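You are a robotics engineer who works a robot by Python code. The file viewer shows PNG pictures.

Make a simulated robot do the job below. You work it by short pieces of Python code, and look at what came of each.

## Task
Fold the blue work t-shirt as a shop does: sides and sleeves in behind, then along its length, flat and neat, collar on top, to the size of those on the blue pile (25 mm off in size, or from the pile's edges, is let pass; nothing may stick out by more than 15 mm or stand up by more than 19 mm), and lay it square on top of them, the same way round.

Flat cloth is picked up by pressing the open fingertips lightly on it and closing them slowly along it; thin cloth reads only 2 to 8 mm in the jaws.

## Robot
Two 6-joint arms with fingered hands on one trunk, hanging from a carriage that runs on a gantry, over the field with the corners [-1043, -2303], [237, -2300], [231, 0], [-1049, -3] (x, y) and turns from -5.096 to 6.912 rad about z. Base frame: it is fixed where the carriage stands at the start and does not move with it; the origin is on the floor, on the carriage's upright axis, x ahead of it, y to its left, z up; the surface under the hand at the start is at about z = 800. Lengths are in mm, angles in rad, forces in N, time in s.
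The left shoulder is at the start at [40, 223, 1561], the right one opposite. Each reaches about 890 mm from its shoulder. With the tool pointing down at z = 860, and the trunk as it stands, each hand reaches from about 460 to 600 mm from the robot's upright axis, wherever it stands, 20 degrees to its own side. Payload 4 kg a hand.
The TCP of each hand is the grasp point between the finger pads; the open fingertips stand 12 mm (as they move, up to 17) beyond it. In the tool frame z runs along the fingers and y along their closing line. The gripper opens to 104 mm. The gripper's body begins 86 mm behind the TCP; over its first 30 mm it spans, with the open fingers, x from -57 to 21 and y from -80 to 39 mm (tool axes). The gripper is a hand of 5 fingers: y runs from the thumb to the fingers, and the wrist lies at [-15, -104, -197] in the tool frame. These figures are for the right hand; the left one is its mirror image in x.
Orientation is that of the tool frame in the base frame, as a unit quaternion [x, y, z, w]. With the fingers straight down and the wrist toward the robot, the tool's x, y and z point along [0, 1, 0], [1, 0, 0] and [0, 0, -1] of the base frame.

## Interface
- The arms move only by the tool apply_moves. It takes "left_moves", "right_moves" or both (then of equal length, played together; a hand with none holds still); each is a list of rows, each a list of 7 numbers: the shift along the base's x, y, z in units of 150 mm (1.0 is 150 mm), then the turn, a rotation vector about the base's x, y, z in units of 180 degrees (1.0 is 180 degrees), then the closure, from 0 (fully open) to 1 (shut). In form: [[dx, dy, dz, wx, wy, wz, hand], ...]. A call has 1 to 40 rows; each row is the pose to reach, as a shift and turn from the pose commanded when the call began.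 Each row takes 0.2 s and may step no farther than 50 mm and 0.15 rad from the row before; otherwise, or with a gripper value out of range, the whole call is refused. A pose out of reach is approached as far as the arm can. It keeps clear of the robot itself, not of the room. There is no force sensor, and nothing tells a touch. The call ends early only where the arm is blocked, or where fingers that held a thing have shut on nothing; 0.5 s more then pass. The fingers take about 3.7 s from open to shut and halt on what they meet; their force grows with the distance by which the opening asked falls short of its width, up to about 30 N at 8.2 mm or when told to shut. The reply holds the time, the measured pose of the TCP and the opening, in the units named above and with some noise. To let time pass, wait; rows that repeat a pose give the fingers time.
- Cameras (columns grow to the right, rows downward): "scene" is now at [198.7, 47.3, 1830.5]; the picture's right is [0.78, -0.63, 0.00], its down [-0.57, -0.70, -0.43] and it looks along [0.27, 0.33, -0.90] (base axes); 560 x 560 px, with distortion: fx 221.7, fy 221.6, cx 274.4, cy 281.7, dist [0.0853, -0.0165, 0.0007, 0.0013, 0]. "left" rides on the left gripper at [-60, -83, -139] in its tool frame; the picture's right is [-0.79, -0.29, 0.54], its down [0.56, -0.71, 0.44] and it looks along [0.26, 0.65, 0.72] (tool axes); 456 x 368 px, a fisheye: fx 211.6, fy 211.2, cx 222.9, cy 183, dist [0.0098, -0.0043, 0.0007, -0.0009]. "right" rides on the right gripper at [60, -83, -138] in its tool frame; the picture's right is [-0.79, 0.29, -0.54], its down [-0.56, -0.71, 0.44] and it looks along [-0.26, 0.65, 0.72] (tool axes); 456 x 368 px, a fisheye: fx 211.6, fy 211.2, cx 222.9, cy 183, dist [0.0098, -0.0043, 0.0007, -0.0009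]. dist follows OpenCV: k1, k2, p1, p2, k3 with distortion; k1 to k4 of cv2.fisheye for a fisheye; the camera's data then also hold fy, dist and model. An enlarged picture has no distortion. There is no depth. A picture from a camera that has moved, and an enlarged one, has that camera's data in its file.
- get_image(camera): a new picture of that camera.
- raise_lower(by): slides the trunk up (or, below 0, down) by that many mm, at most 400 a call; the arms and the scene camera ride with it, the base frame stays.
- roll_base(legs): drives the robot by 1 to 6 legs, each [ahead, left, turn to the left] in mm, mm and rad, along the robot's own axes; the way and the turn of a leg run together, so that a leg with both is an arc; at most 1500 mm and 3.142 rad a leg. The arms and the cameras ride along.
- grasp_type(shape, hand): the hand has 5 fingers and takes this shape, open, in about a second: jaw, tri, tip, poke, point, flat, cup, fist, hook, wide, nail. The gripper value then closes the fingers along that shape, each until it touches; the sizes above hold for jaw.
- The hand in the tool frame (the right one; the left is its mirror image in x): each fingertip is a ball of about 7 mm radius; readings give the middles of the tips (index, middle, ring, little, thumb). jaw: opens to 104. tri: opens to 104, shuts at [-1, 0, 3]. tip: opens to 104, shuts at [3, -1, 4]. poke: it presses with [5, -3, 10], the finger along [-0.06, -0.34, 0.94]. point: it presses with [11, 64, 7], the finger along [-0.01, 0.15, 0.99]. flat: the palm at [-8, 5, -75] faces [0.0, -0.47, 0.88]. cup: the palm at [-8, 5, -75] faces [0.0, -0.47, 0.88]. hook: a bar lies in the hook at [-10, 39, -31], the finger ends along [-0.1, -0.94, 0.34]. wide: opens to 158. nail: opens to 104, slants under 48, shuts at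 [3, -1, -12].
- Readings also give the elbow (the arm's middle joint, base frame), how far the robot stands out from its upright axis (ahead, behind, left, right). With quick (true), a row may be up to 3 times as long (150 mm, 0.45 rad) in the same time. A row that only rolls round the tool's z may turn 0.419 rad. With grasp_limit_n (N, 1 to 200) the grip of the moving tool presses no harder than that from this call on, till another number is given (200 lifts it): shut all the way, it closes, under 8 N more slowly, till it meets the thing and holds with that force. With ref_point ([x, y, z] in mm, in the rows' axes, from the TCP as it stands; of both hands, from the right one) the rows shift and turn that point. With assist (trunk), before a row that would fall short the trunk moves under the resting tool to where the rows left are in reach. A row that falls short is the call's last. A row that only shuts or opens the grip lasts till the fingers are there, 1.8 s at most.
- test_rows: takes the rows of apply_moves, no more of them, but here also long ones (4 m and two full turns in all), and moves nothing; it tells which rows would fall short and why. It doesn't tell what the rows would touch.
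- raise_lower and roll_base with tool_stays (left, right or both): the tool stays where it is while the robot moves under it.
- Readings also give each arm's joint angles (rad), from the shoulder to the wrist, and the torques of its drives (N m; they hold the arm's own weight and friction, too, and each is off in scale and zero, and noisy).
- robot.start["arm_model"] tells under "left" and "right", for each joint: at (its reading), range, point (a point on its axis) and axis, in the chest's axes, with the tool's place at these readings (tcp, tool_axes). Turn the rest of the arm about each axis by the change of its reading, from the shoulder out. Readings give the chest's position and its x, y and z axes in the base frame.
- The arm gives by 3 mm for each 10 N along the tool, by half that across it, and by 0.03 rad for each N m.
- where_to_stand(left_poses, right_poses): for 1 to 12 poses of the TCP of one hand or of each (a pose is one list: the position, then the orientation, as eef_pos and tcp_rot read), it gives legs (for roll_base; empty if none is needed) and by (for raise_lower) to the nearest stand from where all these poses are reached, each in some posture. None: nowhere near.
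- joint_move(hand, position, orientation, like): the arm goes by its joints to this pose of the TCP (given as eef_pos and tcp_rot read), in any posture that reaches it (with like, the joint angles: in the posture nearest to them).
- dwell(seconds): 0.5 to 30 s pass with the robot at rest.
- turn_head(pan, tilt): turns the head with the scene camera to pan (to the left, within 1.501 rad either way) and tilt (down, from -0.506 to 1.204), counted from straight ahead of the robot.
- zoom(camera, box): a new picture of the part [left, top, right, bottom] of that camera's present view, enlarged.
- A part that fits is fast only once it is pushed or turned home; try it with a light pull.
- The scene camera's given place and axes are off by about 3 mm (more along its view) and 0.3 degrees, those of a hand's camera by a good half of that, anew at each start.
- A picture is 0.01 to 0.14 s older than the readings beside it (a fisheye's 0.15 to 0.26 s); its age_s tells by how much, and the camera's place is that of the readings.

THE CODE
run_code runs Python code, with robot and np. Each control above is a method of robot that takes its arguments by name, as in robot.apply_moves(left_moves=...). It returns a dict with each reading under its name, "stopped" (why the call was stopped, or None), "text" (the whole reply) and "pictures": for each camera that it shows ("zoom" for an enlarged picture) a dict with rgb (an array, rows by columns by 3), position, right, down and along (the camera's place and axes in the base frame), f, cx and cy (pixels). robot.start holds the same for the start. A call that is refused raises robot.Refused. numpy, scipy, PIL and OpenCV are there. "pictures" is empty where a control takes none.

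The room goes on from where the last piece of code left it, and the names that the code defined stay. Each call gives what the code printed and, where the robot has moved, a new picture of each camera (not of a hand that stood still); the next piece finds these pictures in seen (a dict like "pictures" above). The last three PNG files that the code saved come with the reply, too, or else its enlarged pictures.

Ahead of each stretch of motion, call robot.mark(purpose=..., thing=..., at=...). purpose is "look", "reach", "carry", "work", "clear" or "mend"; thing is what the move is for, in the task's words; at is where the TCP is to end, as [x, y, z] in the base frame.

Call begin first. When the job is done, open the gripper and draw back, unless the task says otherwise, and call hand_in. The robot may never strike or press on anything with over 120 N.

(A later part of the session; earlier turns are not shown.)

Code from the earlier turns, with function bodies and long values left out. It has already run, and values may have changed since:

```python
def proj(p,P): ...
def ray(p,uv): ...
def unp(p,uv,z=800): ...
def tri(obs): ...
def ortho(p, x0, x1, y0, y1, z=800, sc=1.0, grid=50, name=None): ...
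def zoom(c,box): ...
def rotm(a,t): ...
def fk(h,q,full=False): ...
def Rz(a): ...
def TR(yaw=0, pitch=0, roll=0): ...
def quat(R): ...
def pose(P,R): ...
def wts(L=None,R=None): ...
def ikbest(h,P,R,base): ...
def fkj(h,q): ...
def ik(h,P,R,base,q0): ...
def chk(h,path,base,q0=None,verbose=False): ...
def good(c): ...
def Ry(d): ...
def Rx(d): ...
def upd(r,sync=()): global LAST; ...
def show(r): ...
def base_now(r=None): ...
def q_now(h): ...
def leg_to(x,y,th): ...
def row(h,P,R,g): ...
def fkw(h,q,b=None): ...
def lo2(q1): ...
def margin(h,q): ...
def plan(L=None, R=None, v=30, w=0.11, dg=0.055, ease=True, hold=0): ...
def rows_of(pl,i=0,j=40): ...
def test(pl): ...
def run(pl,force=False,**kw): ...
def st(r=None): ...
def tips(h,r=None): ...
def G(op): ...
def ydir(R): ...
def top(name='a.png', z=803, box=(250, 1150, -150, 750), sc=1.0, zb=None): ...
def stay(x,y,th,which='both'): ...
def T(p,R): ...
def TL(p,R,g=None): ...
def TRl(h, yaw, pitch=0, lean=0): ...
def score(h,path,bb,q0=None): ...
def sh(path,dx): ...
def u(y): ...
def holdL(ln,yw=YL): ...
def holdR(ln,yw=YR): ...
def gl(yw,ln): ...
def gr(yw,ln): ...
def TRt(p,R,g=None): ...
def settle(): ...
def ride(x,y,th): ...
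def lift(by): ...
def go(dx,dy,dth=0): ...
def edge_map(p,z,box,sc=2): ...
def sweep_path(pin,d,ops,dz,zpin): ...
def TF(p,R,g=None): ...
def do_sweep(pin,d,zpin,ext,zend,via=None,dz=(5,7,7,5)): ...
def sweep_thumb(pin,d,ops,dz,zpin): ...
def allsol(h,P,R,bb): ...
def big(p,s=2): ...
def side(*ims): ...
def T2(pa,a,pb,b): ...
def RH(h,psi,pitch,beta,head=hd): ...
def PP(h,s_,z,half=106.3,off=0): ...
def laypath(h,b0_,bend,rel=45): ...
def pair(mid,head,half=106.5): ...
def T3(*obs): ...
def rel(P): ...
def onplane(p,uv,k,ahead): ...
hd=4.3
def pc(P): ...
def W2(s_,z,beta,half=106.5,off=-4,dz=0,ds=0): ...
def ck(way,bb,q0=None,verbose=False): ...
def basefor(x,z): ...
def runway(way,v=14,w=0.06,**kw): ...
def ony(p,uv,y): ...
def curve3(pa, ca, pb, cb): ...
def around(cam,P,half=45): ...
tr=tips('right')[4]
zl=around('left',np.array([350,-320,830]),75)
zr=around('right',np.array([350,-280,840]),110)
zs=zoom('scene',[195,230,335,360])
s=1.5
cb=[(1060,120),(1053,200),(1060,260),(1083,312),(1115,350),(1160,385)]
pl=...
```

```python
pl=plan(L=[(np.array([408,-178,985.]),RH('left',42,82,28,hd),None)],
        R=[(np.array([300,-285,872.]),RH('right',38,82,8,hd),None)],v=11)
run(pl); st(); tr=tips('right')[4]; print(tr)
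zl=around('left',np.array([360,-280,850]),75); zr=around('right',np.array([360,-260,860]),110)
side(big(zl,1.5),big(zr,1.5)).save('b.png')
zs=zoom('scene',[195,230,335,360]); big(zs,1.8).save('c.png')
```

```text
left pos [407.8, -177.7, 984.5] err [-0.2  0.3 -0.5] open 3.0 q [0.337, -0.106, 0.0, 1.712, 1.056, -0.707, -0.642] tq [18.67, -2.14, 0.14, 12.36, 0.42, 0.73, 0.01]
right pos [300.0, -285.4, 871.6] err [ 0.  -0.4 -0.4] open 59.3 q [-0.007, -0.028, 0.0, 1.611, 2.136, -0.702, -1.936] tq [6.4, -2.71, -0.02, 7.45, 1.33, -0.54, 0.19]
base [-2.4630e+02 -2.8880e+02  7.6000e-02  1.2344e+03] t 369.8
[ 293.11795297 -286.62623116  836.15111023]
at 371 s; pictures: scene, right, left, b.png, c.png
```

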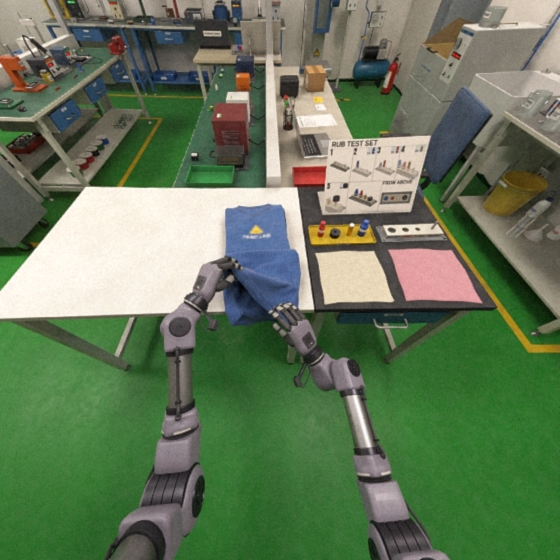

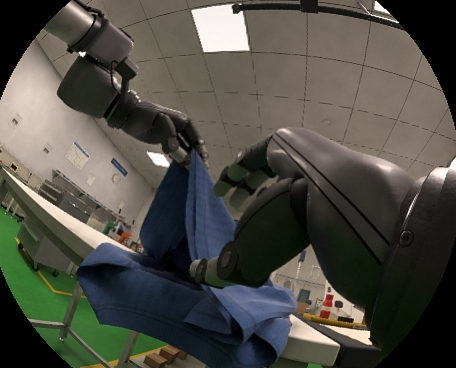

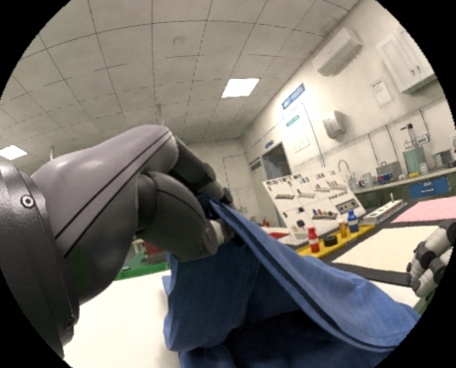

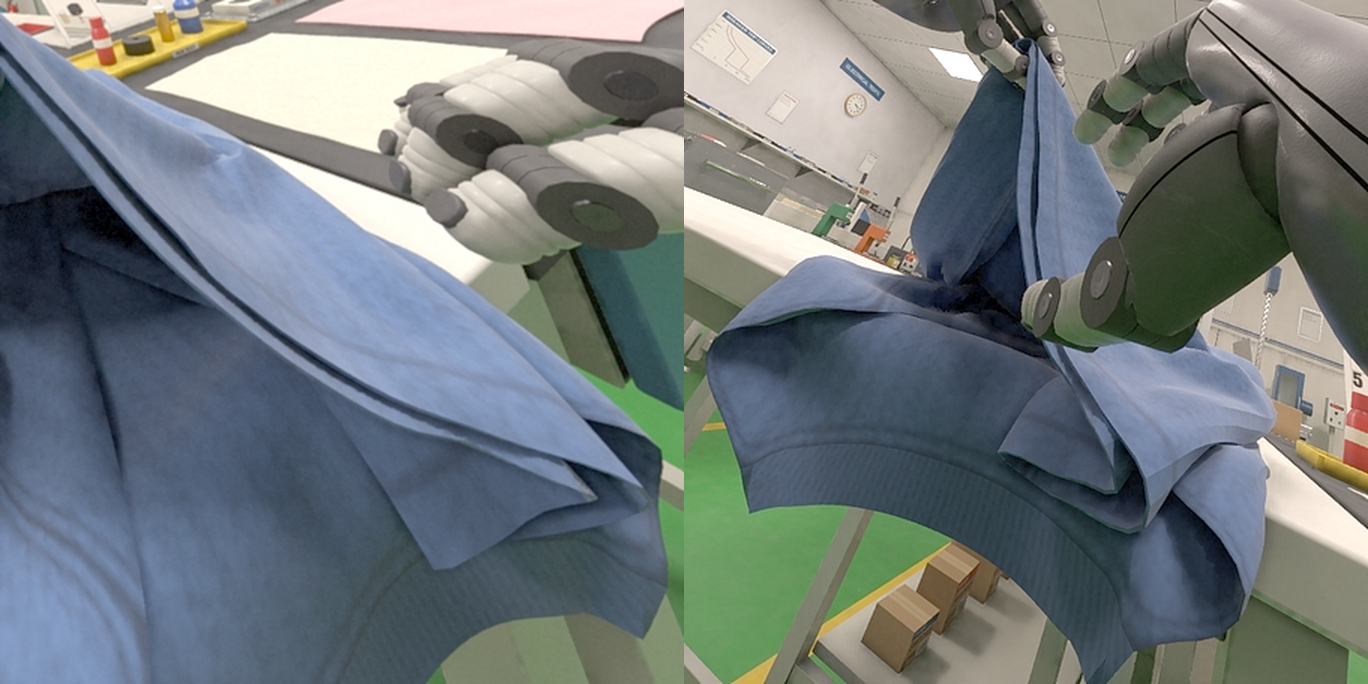

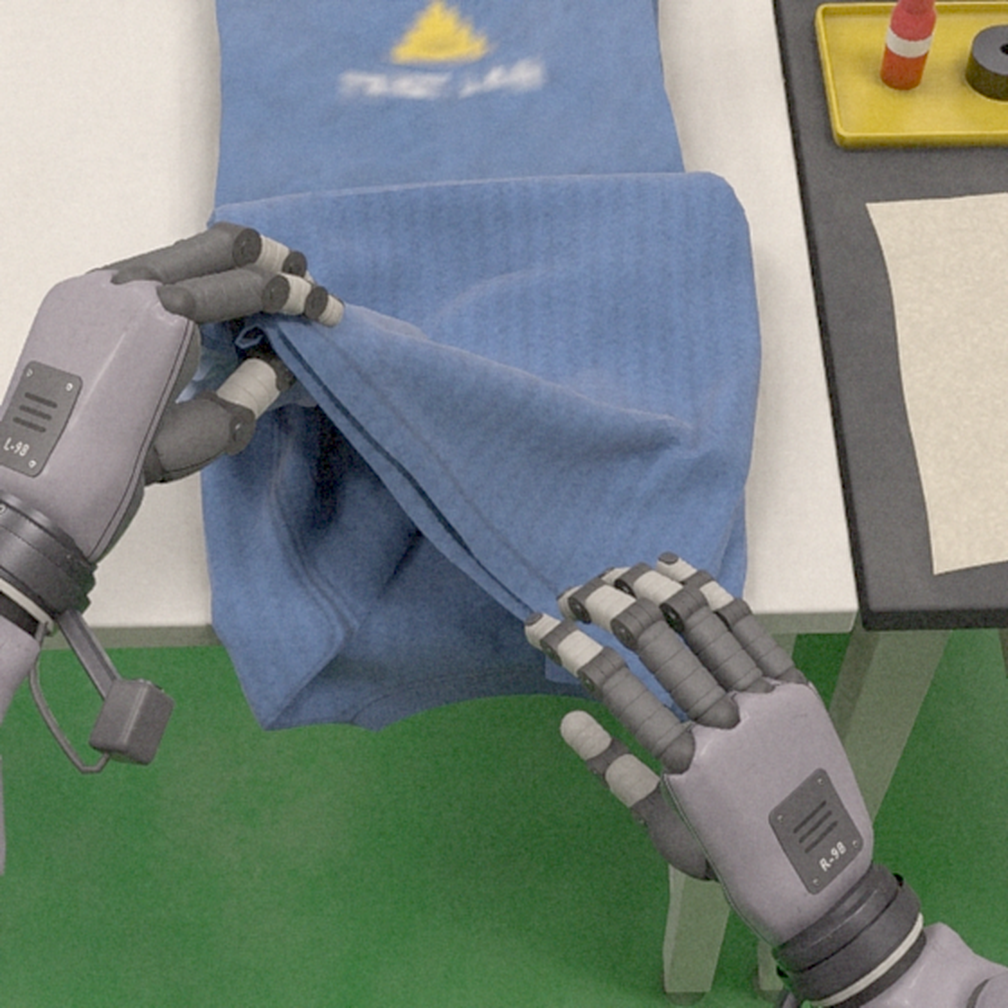

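```python
cb=[(1024,90),(1017,200),(1025,270),(1045,345),(1075,400),(1110,455),(1118,490)]
curve3(zl,[(60,145),(130,230),(210,300),(290,365),(380,415),(470,450)],zr,cb)
print('flap corner',T2(zl,(436,569),zr,(1000,452)))
print('inner loop',T2(zl,(596,498),zr,(1118,490)))
print('outer loop',T2(zl,(650,495),zr,(1146,520)))
print('shoulder corner',T2(zl,(661,455),zr,(1247,598)))
print('collar tip',T2(zl,(643,637),zr,(1098,690)))
cb2=np.array(cb,float); tt=np.linspace(0,len(cb)-1,200); cbb=np.c_[np.interp(tt,range(len(cb)),cb2[:,0]),np.interp(tt,range(len(cb)),cb2[:,1])]
for a in [(330,415),(400,497),(470,568),(525,618)]:
    best=min(((np.abs(e).max(),P) for P,e in (tri([(zs,(a[0]/1.8,a[1]/1.8)),(zr,((q[0]-684)/s,q[1]/s))]) for q in cbb)),key=lambda t:t[0]); print(a,np.round(best[1],1),round(best[0],1))
```

```text
(60, 145) [ 371.6 -200.1  927.1] 0.2
   (130, 230) [ 367.5 -216.7  891.7] 0.2
   (210, 300) [ 449.5 -310.3  763.5] 0.0
   (290, 365) [ 352.2 -252.7  841.9] 0.0
   (380, 415) [ 334.1 -260.3  840.8] 0.0
   (470, 450) [ 340.  -301.3  803.2] 0.0
flap corner (array([ 343.8, -274.1,  779.3]), np.float64(1.9))
inner loop (array([ 326.1, -323.4,  791.1]), np.float64(4.9))
outer loop (array([ 320.3, -335.3,  790.2]), np.float64(9.9))
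shoulder corner (array([ 326.2, -365. ,  782.3]), np.float64(1.0))
collar tip (array([ 331.3, -330.8,  744.8]), np.float64(0.5))
(330, 415) [ 390.3 -183.5  947.9] 0.1
(400, 497) [ 382.2 -209.4  893.7] 0.1
(470, 568) [ 368.1 -239.3  852.2] 0.1
(525, 618) [ 354.3 -264.7  827.2] 0.1
at 371 s; pictures: none, as the robot has not moved
```

```python
robot.mark(purpose='mend',thing='blue t-shirt hem',at=[385,-235,861])
pl=plan(R=[(np.array([335,-244,861.]),None,None),(np.array([387,-234,861.]),None,None)],v=11)
run(pl); st(); tr=tips('right')[4]; print(tr)
zl=around('left',tr,75); zr=around('right',tr+[0,10,10],90)
side(big(zl,1.5),big(zr,1.5)).save('b.png')
zs=zoom('scene',[195,230,335,360]); big(zs,1.8).save('c.png')
```

```text
left pos [408.0, -177.6, 984.8] err [ 0.   0.4 -0.2] open 3.0 q [0.337, -0.106, 0.0, 1.712, 1.056, -0.707, -0.644] tq [18.69, -1.89, 0.09, 11.97, 0.44, 0.6, 0.02]
right pos [387.2, -233.8, 861.2] err [0.2 0.2 0.2] open 59.3 q [0.311, -0.096, 0.0, 1.145, 2.229, -0.761, -2.145] tq [10.68, -3.71, -0.04, 7.05, 1.29, -0.82, 0.17]
base [-2.4620e+02 -2.8880e+02  7.6000e-02  1.2344e+03] t 373.1
[ 380.31795297 -235.02623116  825.75111023]
at 373 s; pictures: scene, right, b.png, c.png
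```

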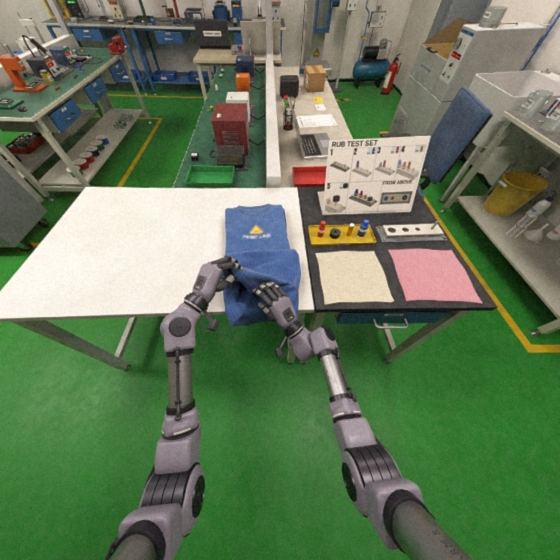

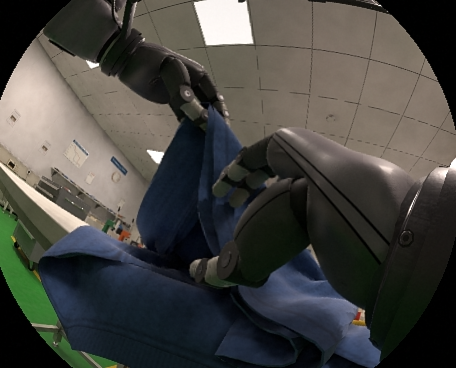

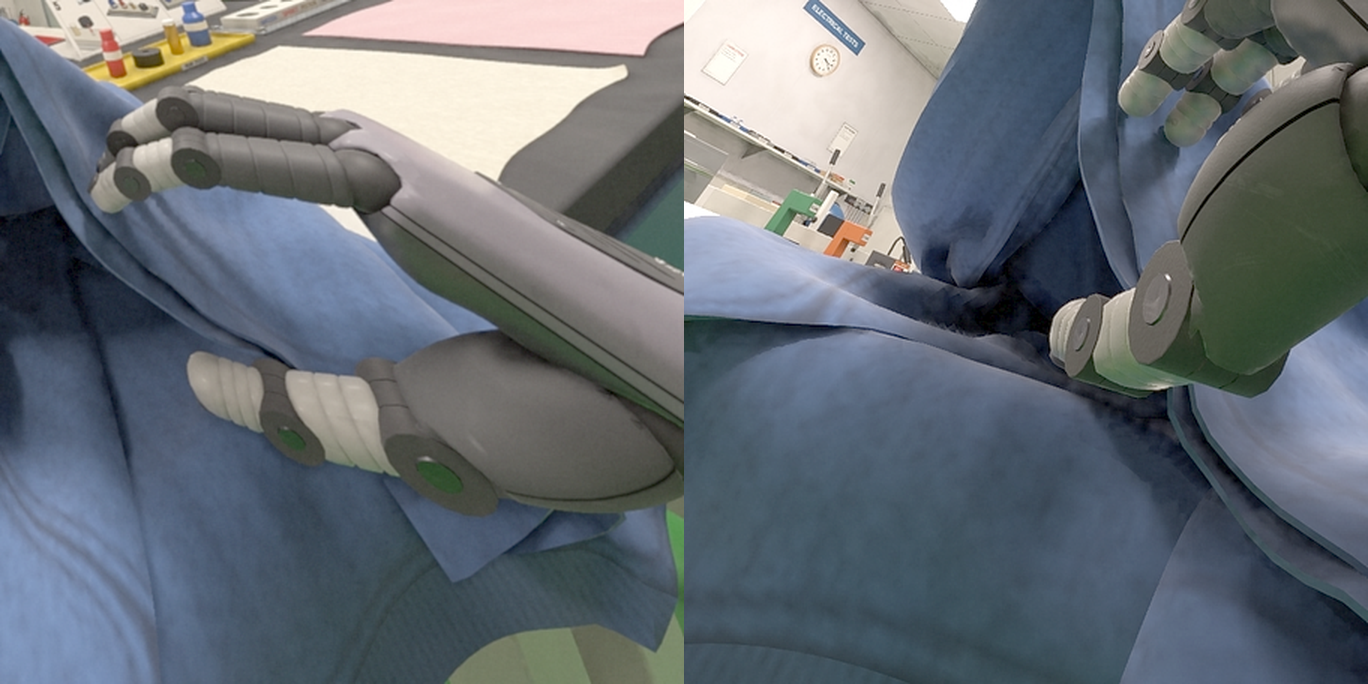

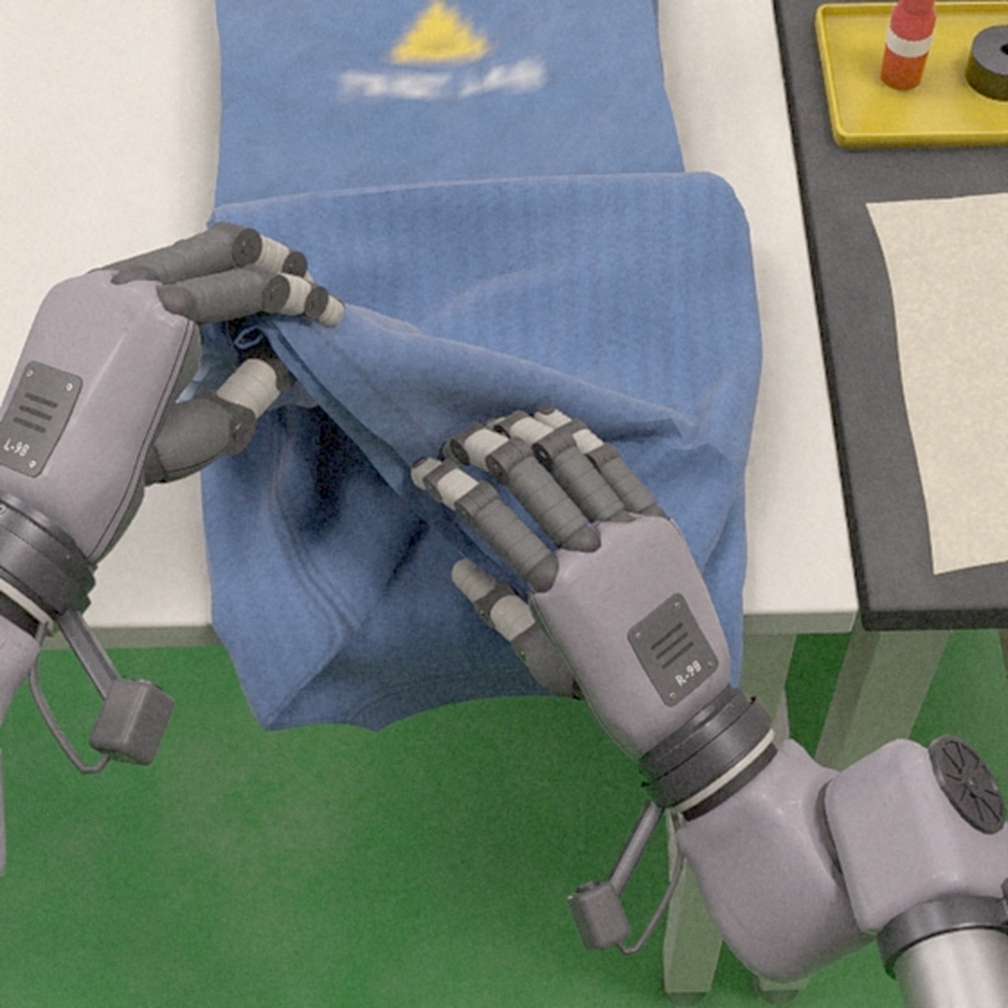

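```python
Rr=RH('right',31,82,6,hd); thumb=np.array([384,-234,825.]); Pr=thumb-Rr@np.array([0,-54,3.])
pl=plan(L=[(np.array([400,-177,980.]),RH('left',42,82,26,hd),None),(np.array([366,-170,950.]),RH('left',40,82,18,hd),None)],
        R=[(Pr,Rr,G(92)),(Pr,Rr,G(92))],v=11)
run(pl); st(); tr=tips('right')[4]; print(tr)
zl=around('left',tr,75); zr=around('right',tr+[0,10,10],90)
side(big(zl,1.5),big(zr,1.5)).save('b.png')
zs=zoom('scene',[195,230,335,360]); big(zs,1.8).save('c.png')
```

```text
left pos [365.6, -169.7, 949.6] err [-0.4  0.3 -0.4] open 3.0 q [0.176, -0.028, 0.0, 1.759, 1.459, -0.606, -1.086] tq [16.01, -1.15, 0.07, 11.96, 0.78, 0.21, 0.02]
right pos [392.9, -230.7, 878.2] err [-0.4  0.3  0. ] open 90.4 q [0.279, -0.134, 0.0, 1.213, 2.285, -0.672, -2.271] tq [11.25, -4.6, -0.1, 6.93, 1.55, -0.93, 0.11]
base [-2.4630e+02 -2.8880e+02  7.6000e-02  1.2344e+03] t 375.8
[ 389.32362707 -230.72075339  837.2540707 ]
at 377 s; pictures: scene, right, left, b.png, c.png
```

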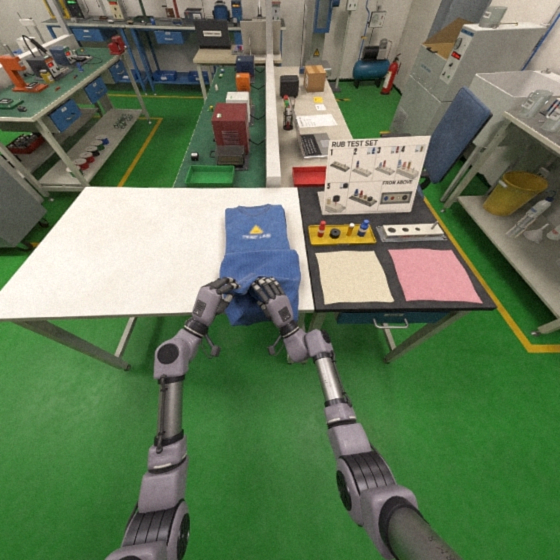

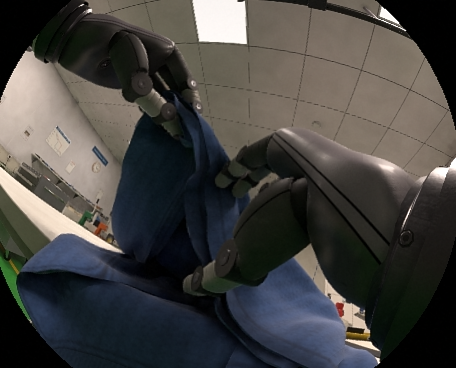

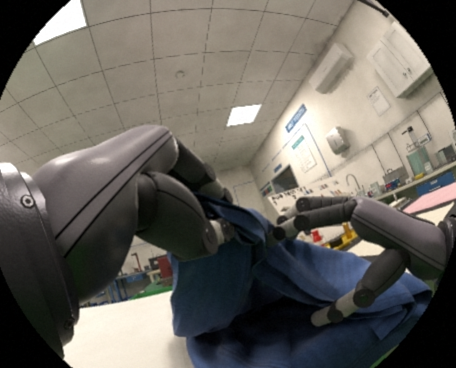

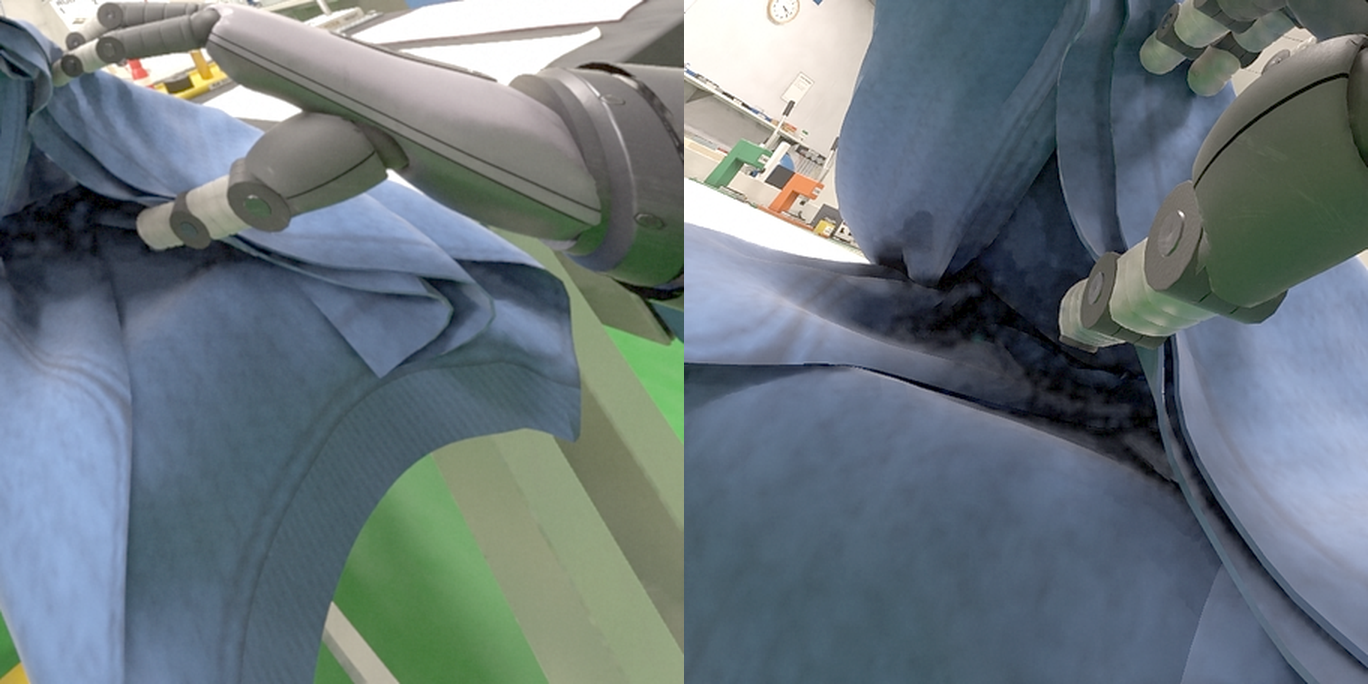

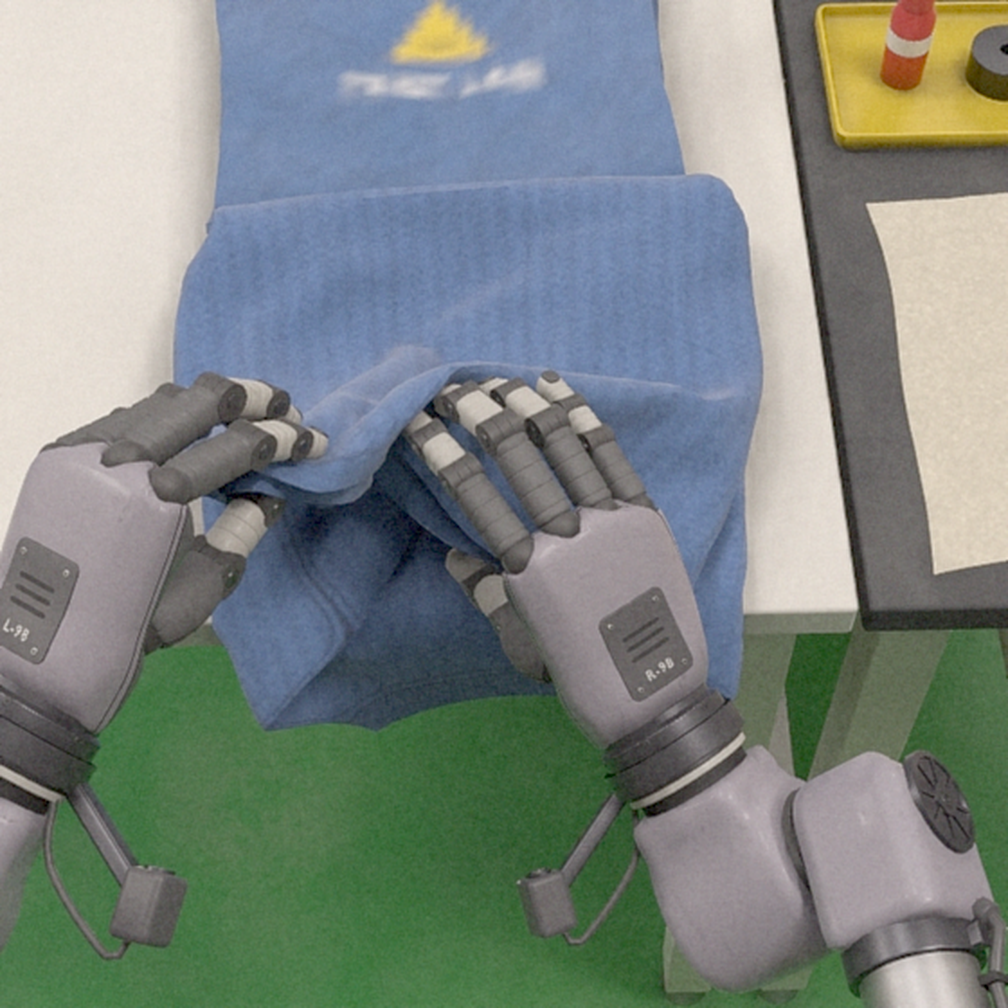

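```python
Rr=RH('right',33,96,0,hd); thumb=np.array([352,-243,812.]); Pr=thumb-Rr@np.array([0,-46,3.]); print(Pr)
Rm=RH('right',33,90,0,hd); Pm=np.array([358,-240,822.])-Rm@np.array([0,-50,3.])
pl=plan(L=[(np.array([340,-168,935.]),RH('left',38,82,14,hd),None),(np.array([332,-165,895.]),RH('left',36,82,9,hd),None)],
        R=[(Pm,Rm,G(84)),(Pr,Rr,G(76))],v=11)
run(pl); st(); tr=tips('right')[4]; print(tr)
zl=around('left',tr,75); zr=around('right',tr+[0,10,10],90)
side(big(zl,1.5),big(zr,1.5)).save('b.png')
zs=zoom('scene',[195,230,335,360]); big(zs,1.8).save('c.png')
```

```text
[ 345.80177007 -247.72178586  857.4344218 ]
left pos [331.7, -164.7, 894.5] err [-0.3  0.3 -0.5] open 3.0 q [0.08, 0.059, 0.0, 1.607, 2.115, -0.618, -1.81] tq [14.41, -0.28, 0.1, 11.96, 1.39, -0.56, -0.03]
right pos [345.6, -247.8, 857.5] err [-0.2 -0.1  0.1] open 74.3 q [0.436, -0.079, 0.0, 0.595, 2.691, -1.365, -2.709] tq [12.04, -3.34, -0.26, 5.36, 1.43, -1.1, 0.07]
base [-2.4640e+02 -2.8880e+02  7.6000e-02  1.2344e+03] t 380.2
[ 352.2195796  -243.2593753   819.12482712]
at 380 s; pictures: scene, right, left, b.png, c.png
```

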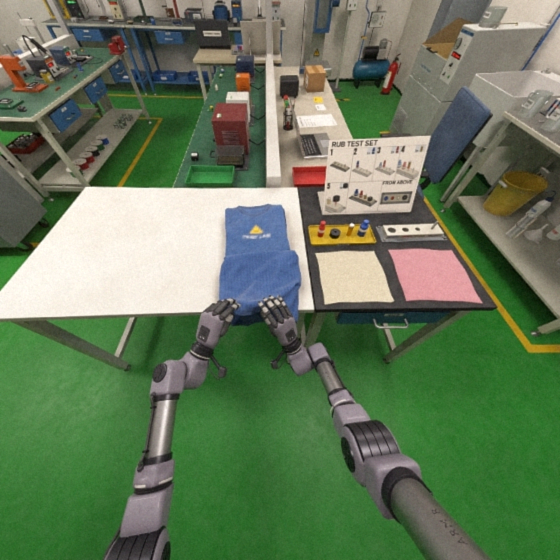

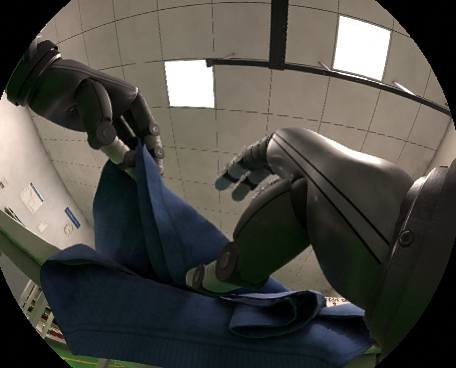

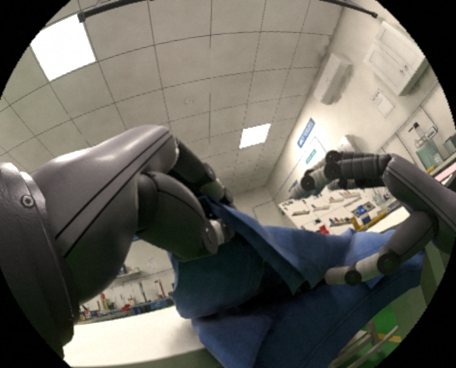

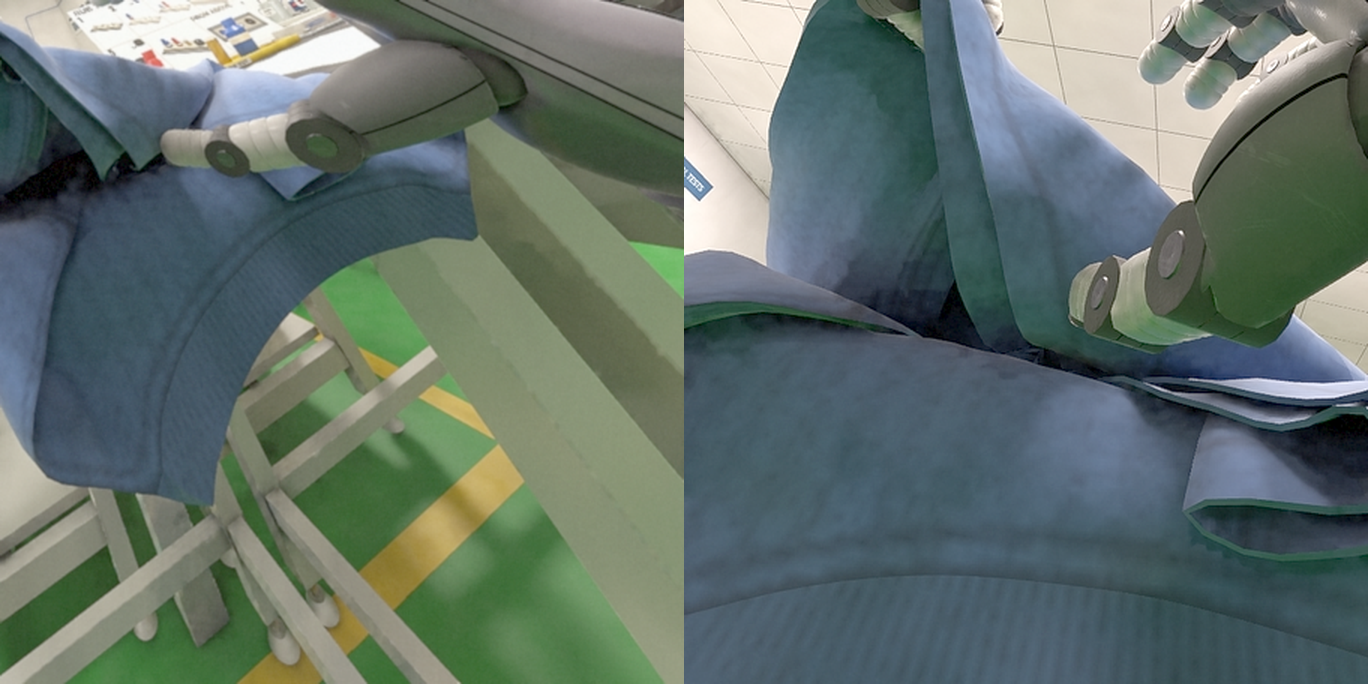

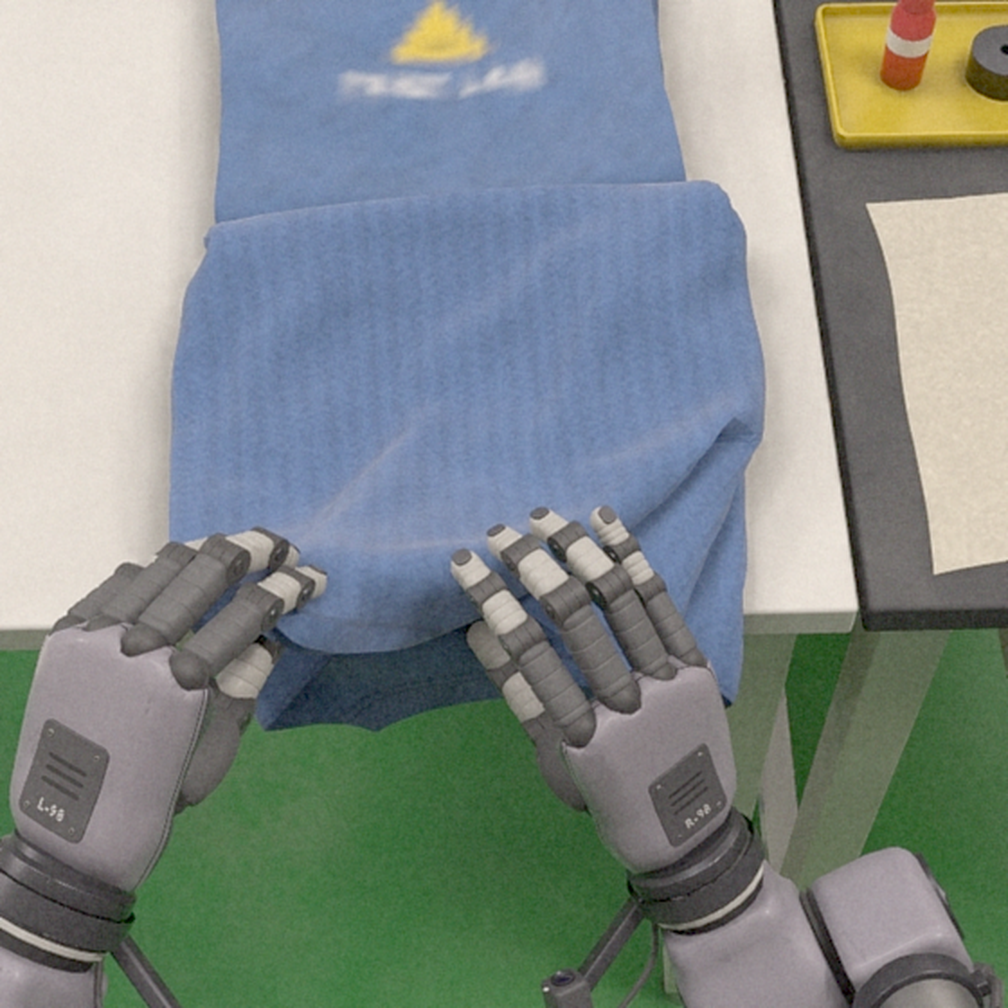

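```python
Rr=RH('right',32,88,0,hd); thumb=np.array([292,-315,772.]); Pr=thumb-Rr@np.array([0,-46,3.]); print(Pr)
pl=plan(R=[(np.array([300,-268,856.]),None,None),(Pr,Rr,G(76))],v=14)
run(pl); st(); tr=tips('right')[4]; print(tr)
zl=around('left',np.array([335,-315,790]),50); zr=around('right',np.array([335,-305,790]),70)
side(big(zl,1.5),big(zr,1.5)).save('b.png')
zs=zoom('scene',[240,280,320,345]); big(zs,1.8).save('c.png')
```

```text
[ 290.87750661 -315.82455337  818.07667653]
left pos [331.9, -164.9, 894.8] err [-0.1  0.1 -0.2] open 3.0 q [0.082, 0.059, 0.0, 1.607, 2.114, -0.618, -1.806] tq [13.46, -0.71, -0.06, 12.29, 1.3, -0.42, -0.04]
right pos [290.3, -316.3, 817.6] err [-0.6 -0.5 -0.5] open 76.8 q [0.112, 0.035, 0.0, 1.059, 2.672, -1.148, -2.562] tq [8.69, -1.16, -0.2, 5.99, 1.65, -1.12, 0.14]
base [-2.4630e+02 -2.8880e+02  7.6000e-02  1.2344e+03] t 382.8
[ 291.752112   -315.924446    770.93009182]
at 383 s; pictures: scene, right, b.png, c.png
```

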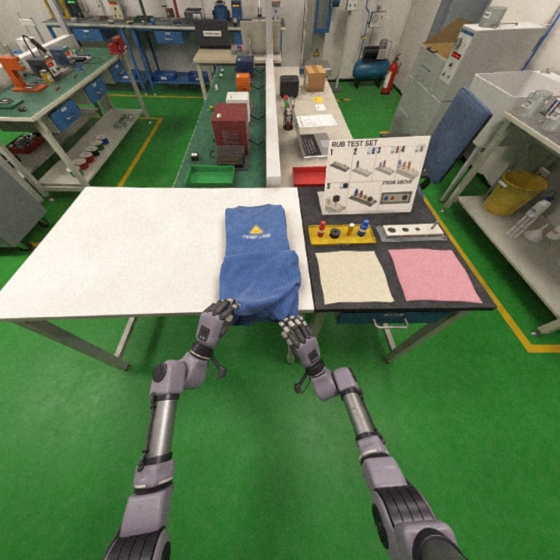

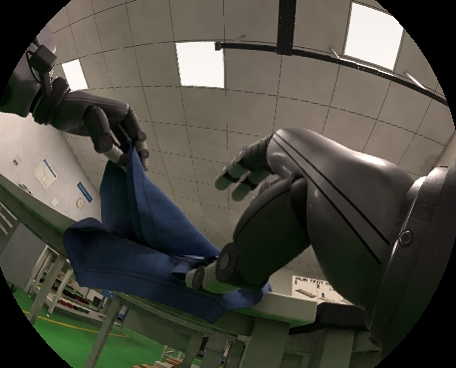

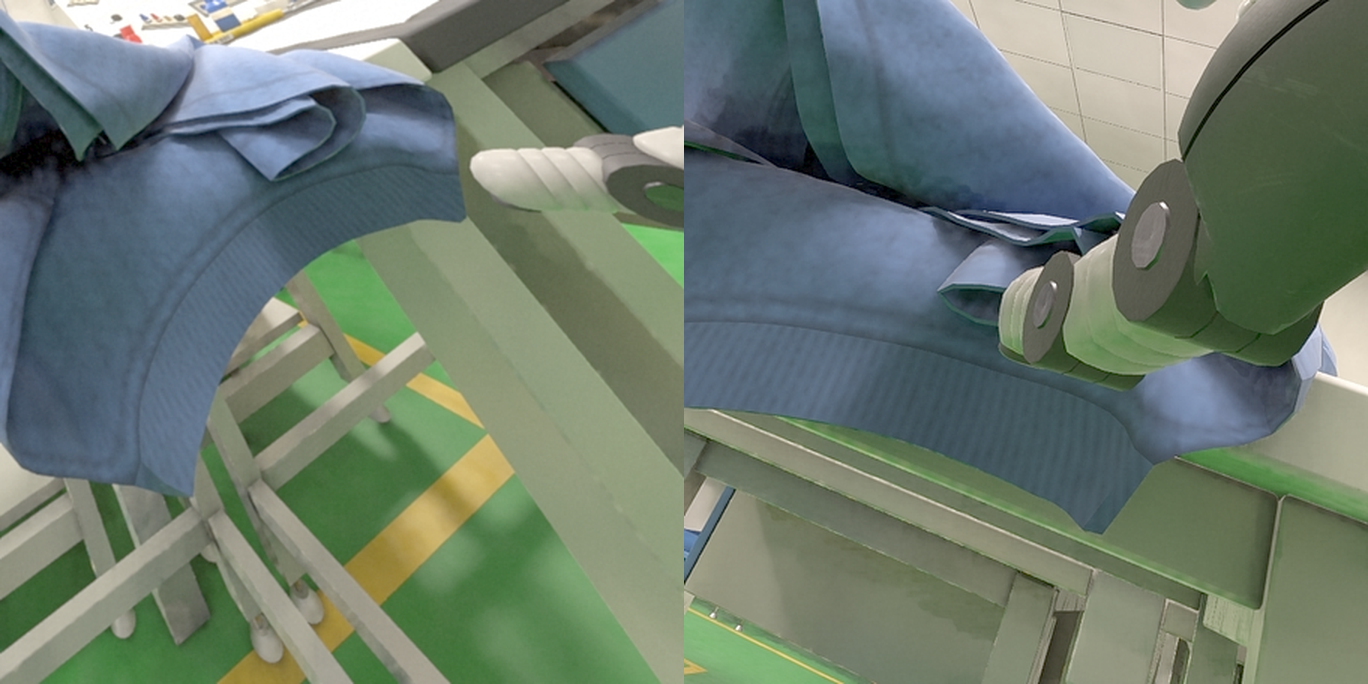

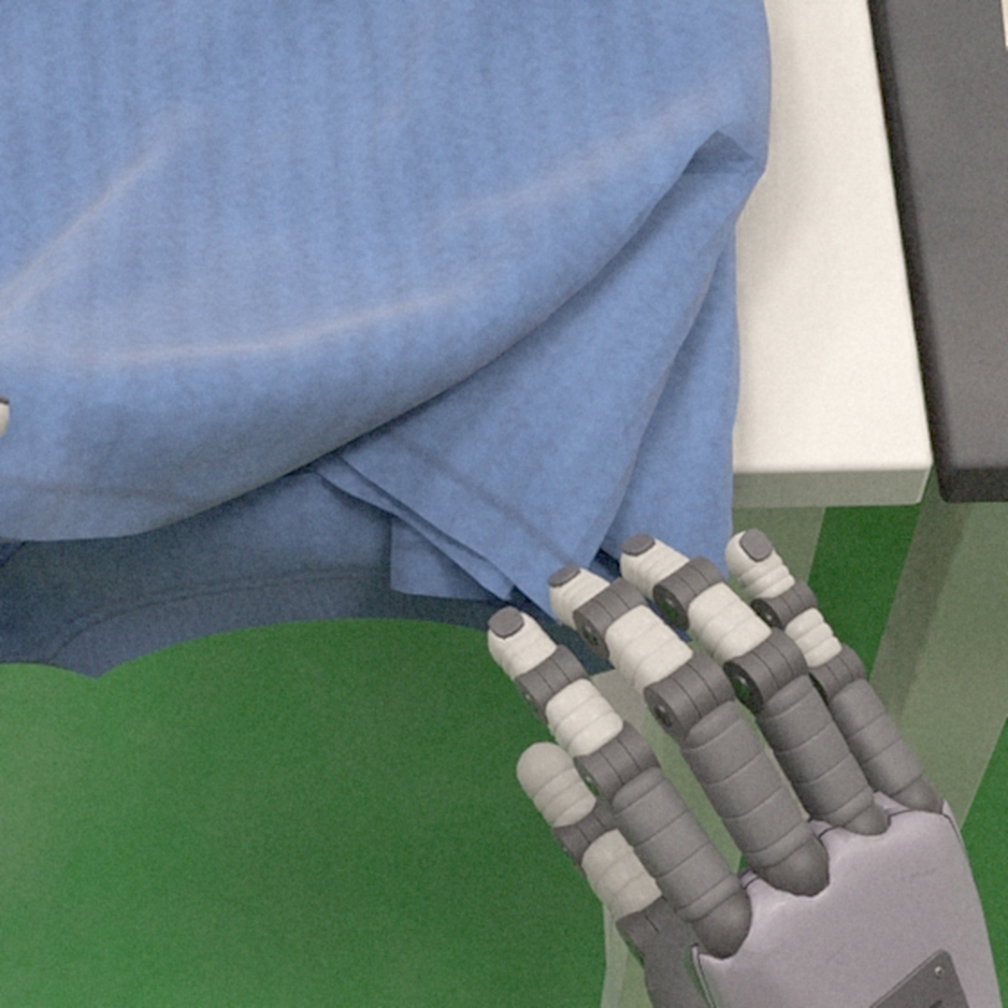

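```python
def T4(*obs):
    P,e=T3(*obs); return np.round(P,1),round(e,1)
print('flap corner',T4((zl,(272,181),1.5),(zr,(940-684,290),1.5),(zs,(393,591),1.8)))
print('inner loop top',T4((zl,(310,97),1.5),(zr,(1075-684,228),1.5),(zs,(514,585),1.8)))
print('inner loop out',T4((zl,(334,122),1.5),(zs,(508,599),1.8)))
print('outer loop',T4((zl,(352,88),1.5),(zs,(552,616),1.8)))
print('collar tip',T4((zl,(466,221),1.5),(zr,(1100-684,533),1.5)))
print('collar seam',T4((zl,(461,183),1.5),(zr,(1153-684,464),1.5)))
for uv in ((365,120),(350,148),(320,167)):
    print(uv,[ony(zl,(uv[0]/1.5,uv[1]/1.5),y) for y in (-285,-300,-315)])
for uv in ((300,197),(360,180),(420,178)):
    print('band seam',uv,[ony(zl,(uv[0]/1.5,uv[1]/1.5),y) for y in (-285,-300,-315)])
```

```text
flap corner (array([ 344.1, -275.5,  779.1]), np.float64(2.5))
inner loop top (array([ 332.8, -308.1,  802.4]), np.float64(7.6))
inner loop out (array([ 331.5, -308.5,  793.9]), np.float64(4.4))
outer loop (array([ 321.9, -319.5,  804.3]), np.float64(2.4))
collar tip (array([ 331.1, -333.5,  744.5]), np.float64(2.0))
collar seam (array([ 327. , -340.1,  757.5]), np.float64(0.3))
(365, 120) [array([ 295. , -285. ,  803.2]), array([ 308.3, -300. ,  797.6]), array([ 321.6, -315. ,  792.1])]
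(350, 148) [array([ 307.5, -285. ,  793. ]), array([ 322.2, -300. ,  786.4]), array([ 336.8, -315. ,  779.8])]
(320, 167) [array([ 325.4, -285. ,  784.5]), array([ 341.9, -300. ,  777. ]), array([ 358.4, -315. ,  769.6])]
band seam (300, 197) [array([ 345.6, -285. ,  769.9]), array([ 364.2, -300. ,  761. ]), array([ 382.7, -315. ,  752. ])]
band seam (360, 180) [array([ 312.8, -285. ,  781.4]), array([ 328. , -300. ,  773.6]), array([ 343.2, -315. ,  765.8])]
band seam (420, 178) [array([ 292.5, -285. ,  784.7]), array([ 305.6, -300. ,  777.3]), array([ 318.6, -315. ,  769.9])]
at 383 s; pictures: none, as the robot has not moved
```

```python
def thumbpose(Rm,th_,op): return (np.array(th_,float)-Rm@np.array([0,-(op/2+8),3.]),Rm,G(op))
robot.mark(purpose='mend',thing='blue t-shirt hem',at=[341,-308,828])
pl=plan(R=[thumbpose(Rr,(333,-310,768),76),thumbpose(Rr,(337,-309,784),60),thumbpose(Rr,(341,-308,803),40)],v=7,dg=0.045,ease=False,hold=1)
run(pl); st(); tr=tips('right')[4]; print(tr)
zl=around('left',np.array([335,-315,800]),50); zr=around('right',np.array([335,-305,795]),70)
side(big(zl,1.5),big(zr,1.5)).save('b.png')
```

```text
left pos [331.9, -164.8, 894.8] err [-0.1  0.2 -0.2] open 3.0 q [0.082, 0.059, 0.0, 1.607, 2.114, -0.618, -1.806] tq [13.68, -0.6, -0.12, 12.28, 1.25, -0.44, -0.03]
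right pos [338.9, -309.3, 830.8] err [-0.5 -0.1 -0.3] open 38.9 q [0.26, 0.026, 0.0, 0.908, 2.665, -1.15, -2.566] tq [9.68, -1.09, -0.8, 5.5, 1.58, -1.13, 0.14]
base [-2.4630e+02 -2.8880e+02  7.6000e-02  1.2344e+03] t 386.2
[ 340.9110583  -307.76432489  804.30250301]
at 386 s; pictures: scene, right, b.png
```

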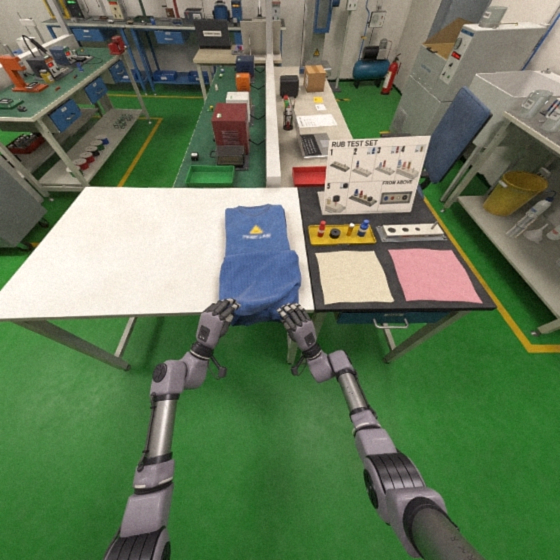

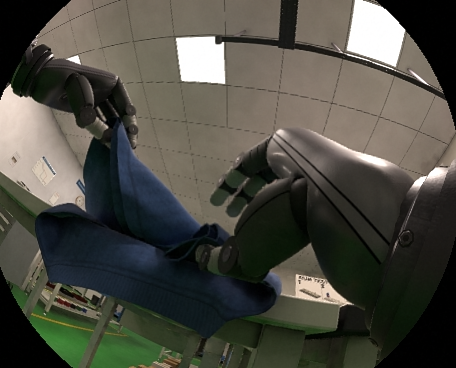

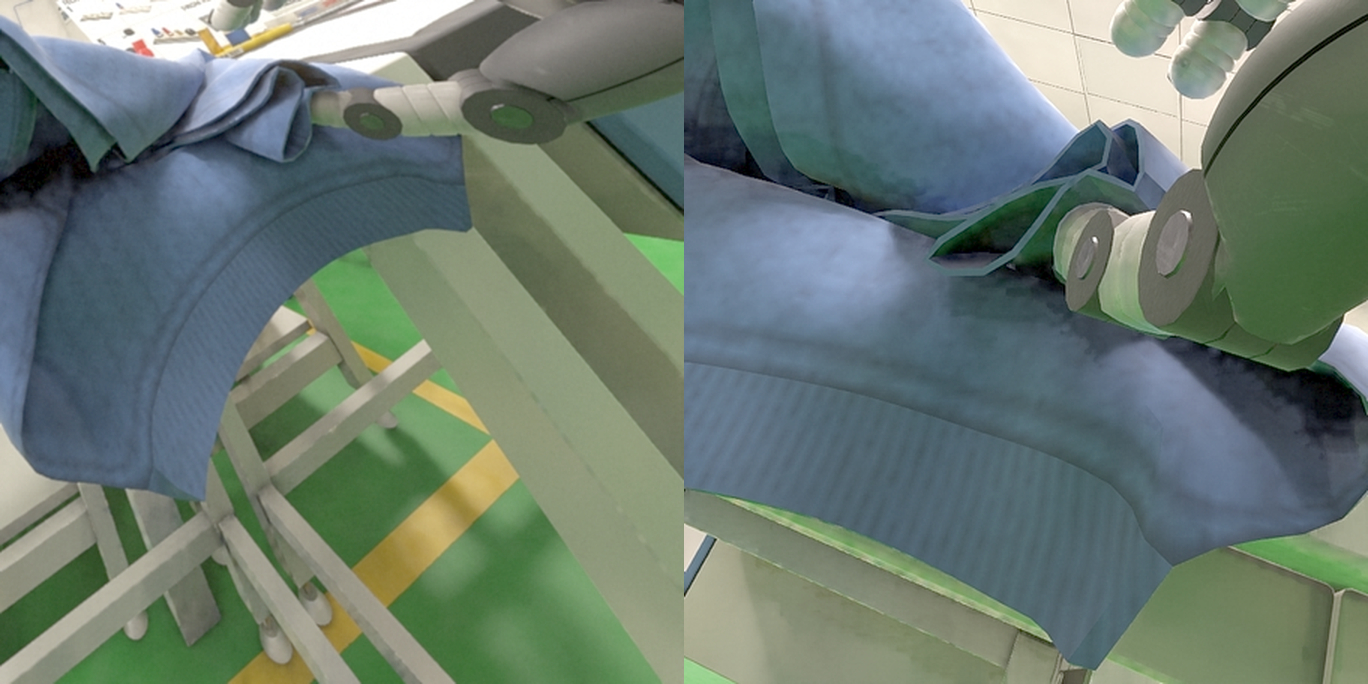

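```python
R2=RH('right',32,74,0,hd)
pl=plan(R=[thumbpose(R2,(351,-304,810),34),(np.array([354,-303,820.]),R2,1.0)],v=7,w=0.08,dg=0.05,ease=False,hold=2)
run(pl); st()
pl=plan(R=[(np.array([356,-312,862.]),RH('right',32,82,12,hd),None)],v=10)
run(pl); st(); tr=tips('right')[4]
zl=around('left',tr+[0,0,-15],55); zr=around('right',tr+[0,0,-15],80)
side(big(zl,1.5),big(zr,1.5)).save('b.png')
```

```text
left pos [332.0, -164.8, 894.8] err [ 0.   0.2 -0.2] open 3.0 q [0.082, 0.059, 0.0, 1.607, 2.114, -0.618, -1.806] tq [13.53, -0.15, 0.11, 12.11, 1.3, -0.44, 0.01]
right pos [354.1, -303.2, 820.3] err [ 0.1 -0.2  0.3] open 0.0 q [0.169, 0.017, 0.0, 1.234, 2.356, -0.768, -2.283] tq [9.07, -2.12, 0.3, 6.3, 1.44, -0.79, 0.22]
base [-2.4630e+02 -2.8880e+02  7.6000e-02  1.2344e+03] t 389.1
left pos [332.0, -164.8, 894.9] err [ 0.   0.2 -0.1] open 3.0 q [0.082, 0.059, 0.0, 1.607, 2.114, -0.618, -1.806] tq [13.56, -0.51, 0.11, 12.29, 1.23, -0.45, -0.03]
right pos [356.3, -312.5, 861.8] err [ 0.3 -0.5 -0.2] open 0.0 q [0.103, 0.009, 0.0, 1.501, 2.143, -0.581, -1.923] tq [9.16, -1.47, -0.34, 5.96, 1.26, -0.69, 0.26]
base [-2.4620e+02 -2.8880e+02  7.6000e-02  1.2344e+03] t 390.7
at 391 s; pictures: scene, right, b.png
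```

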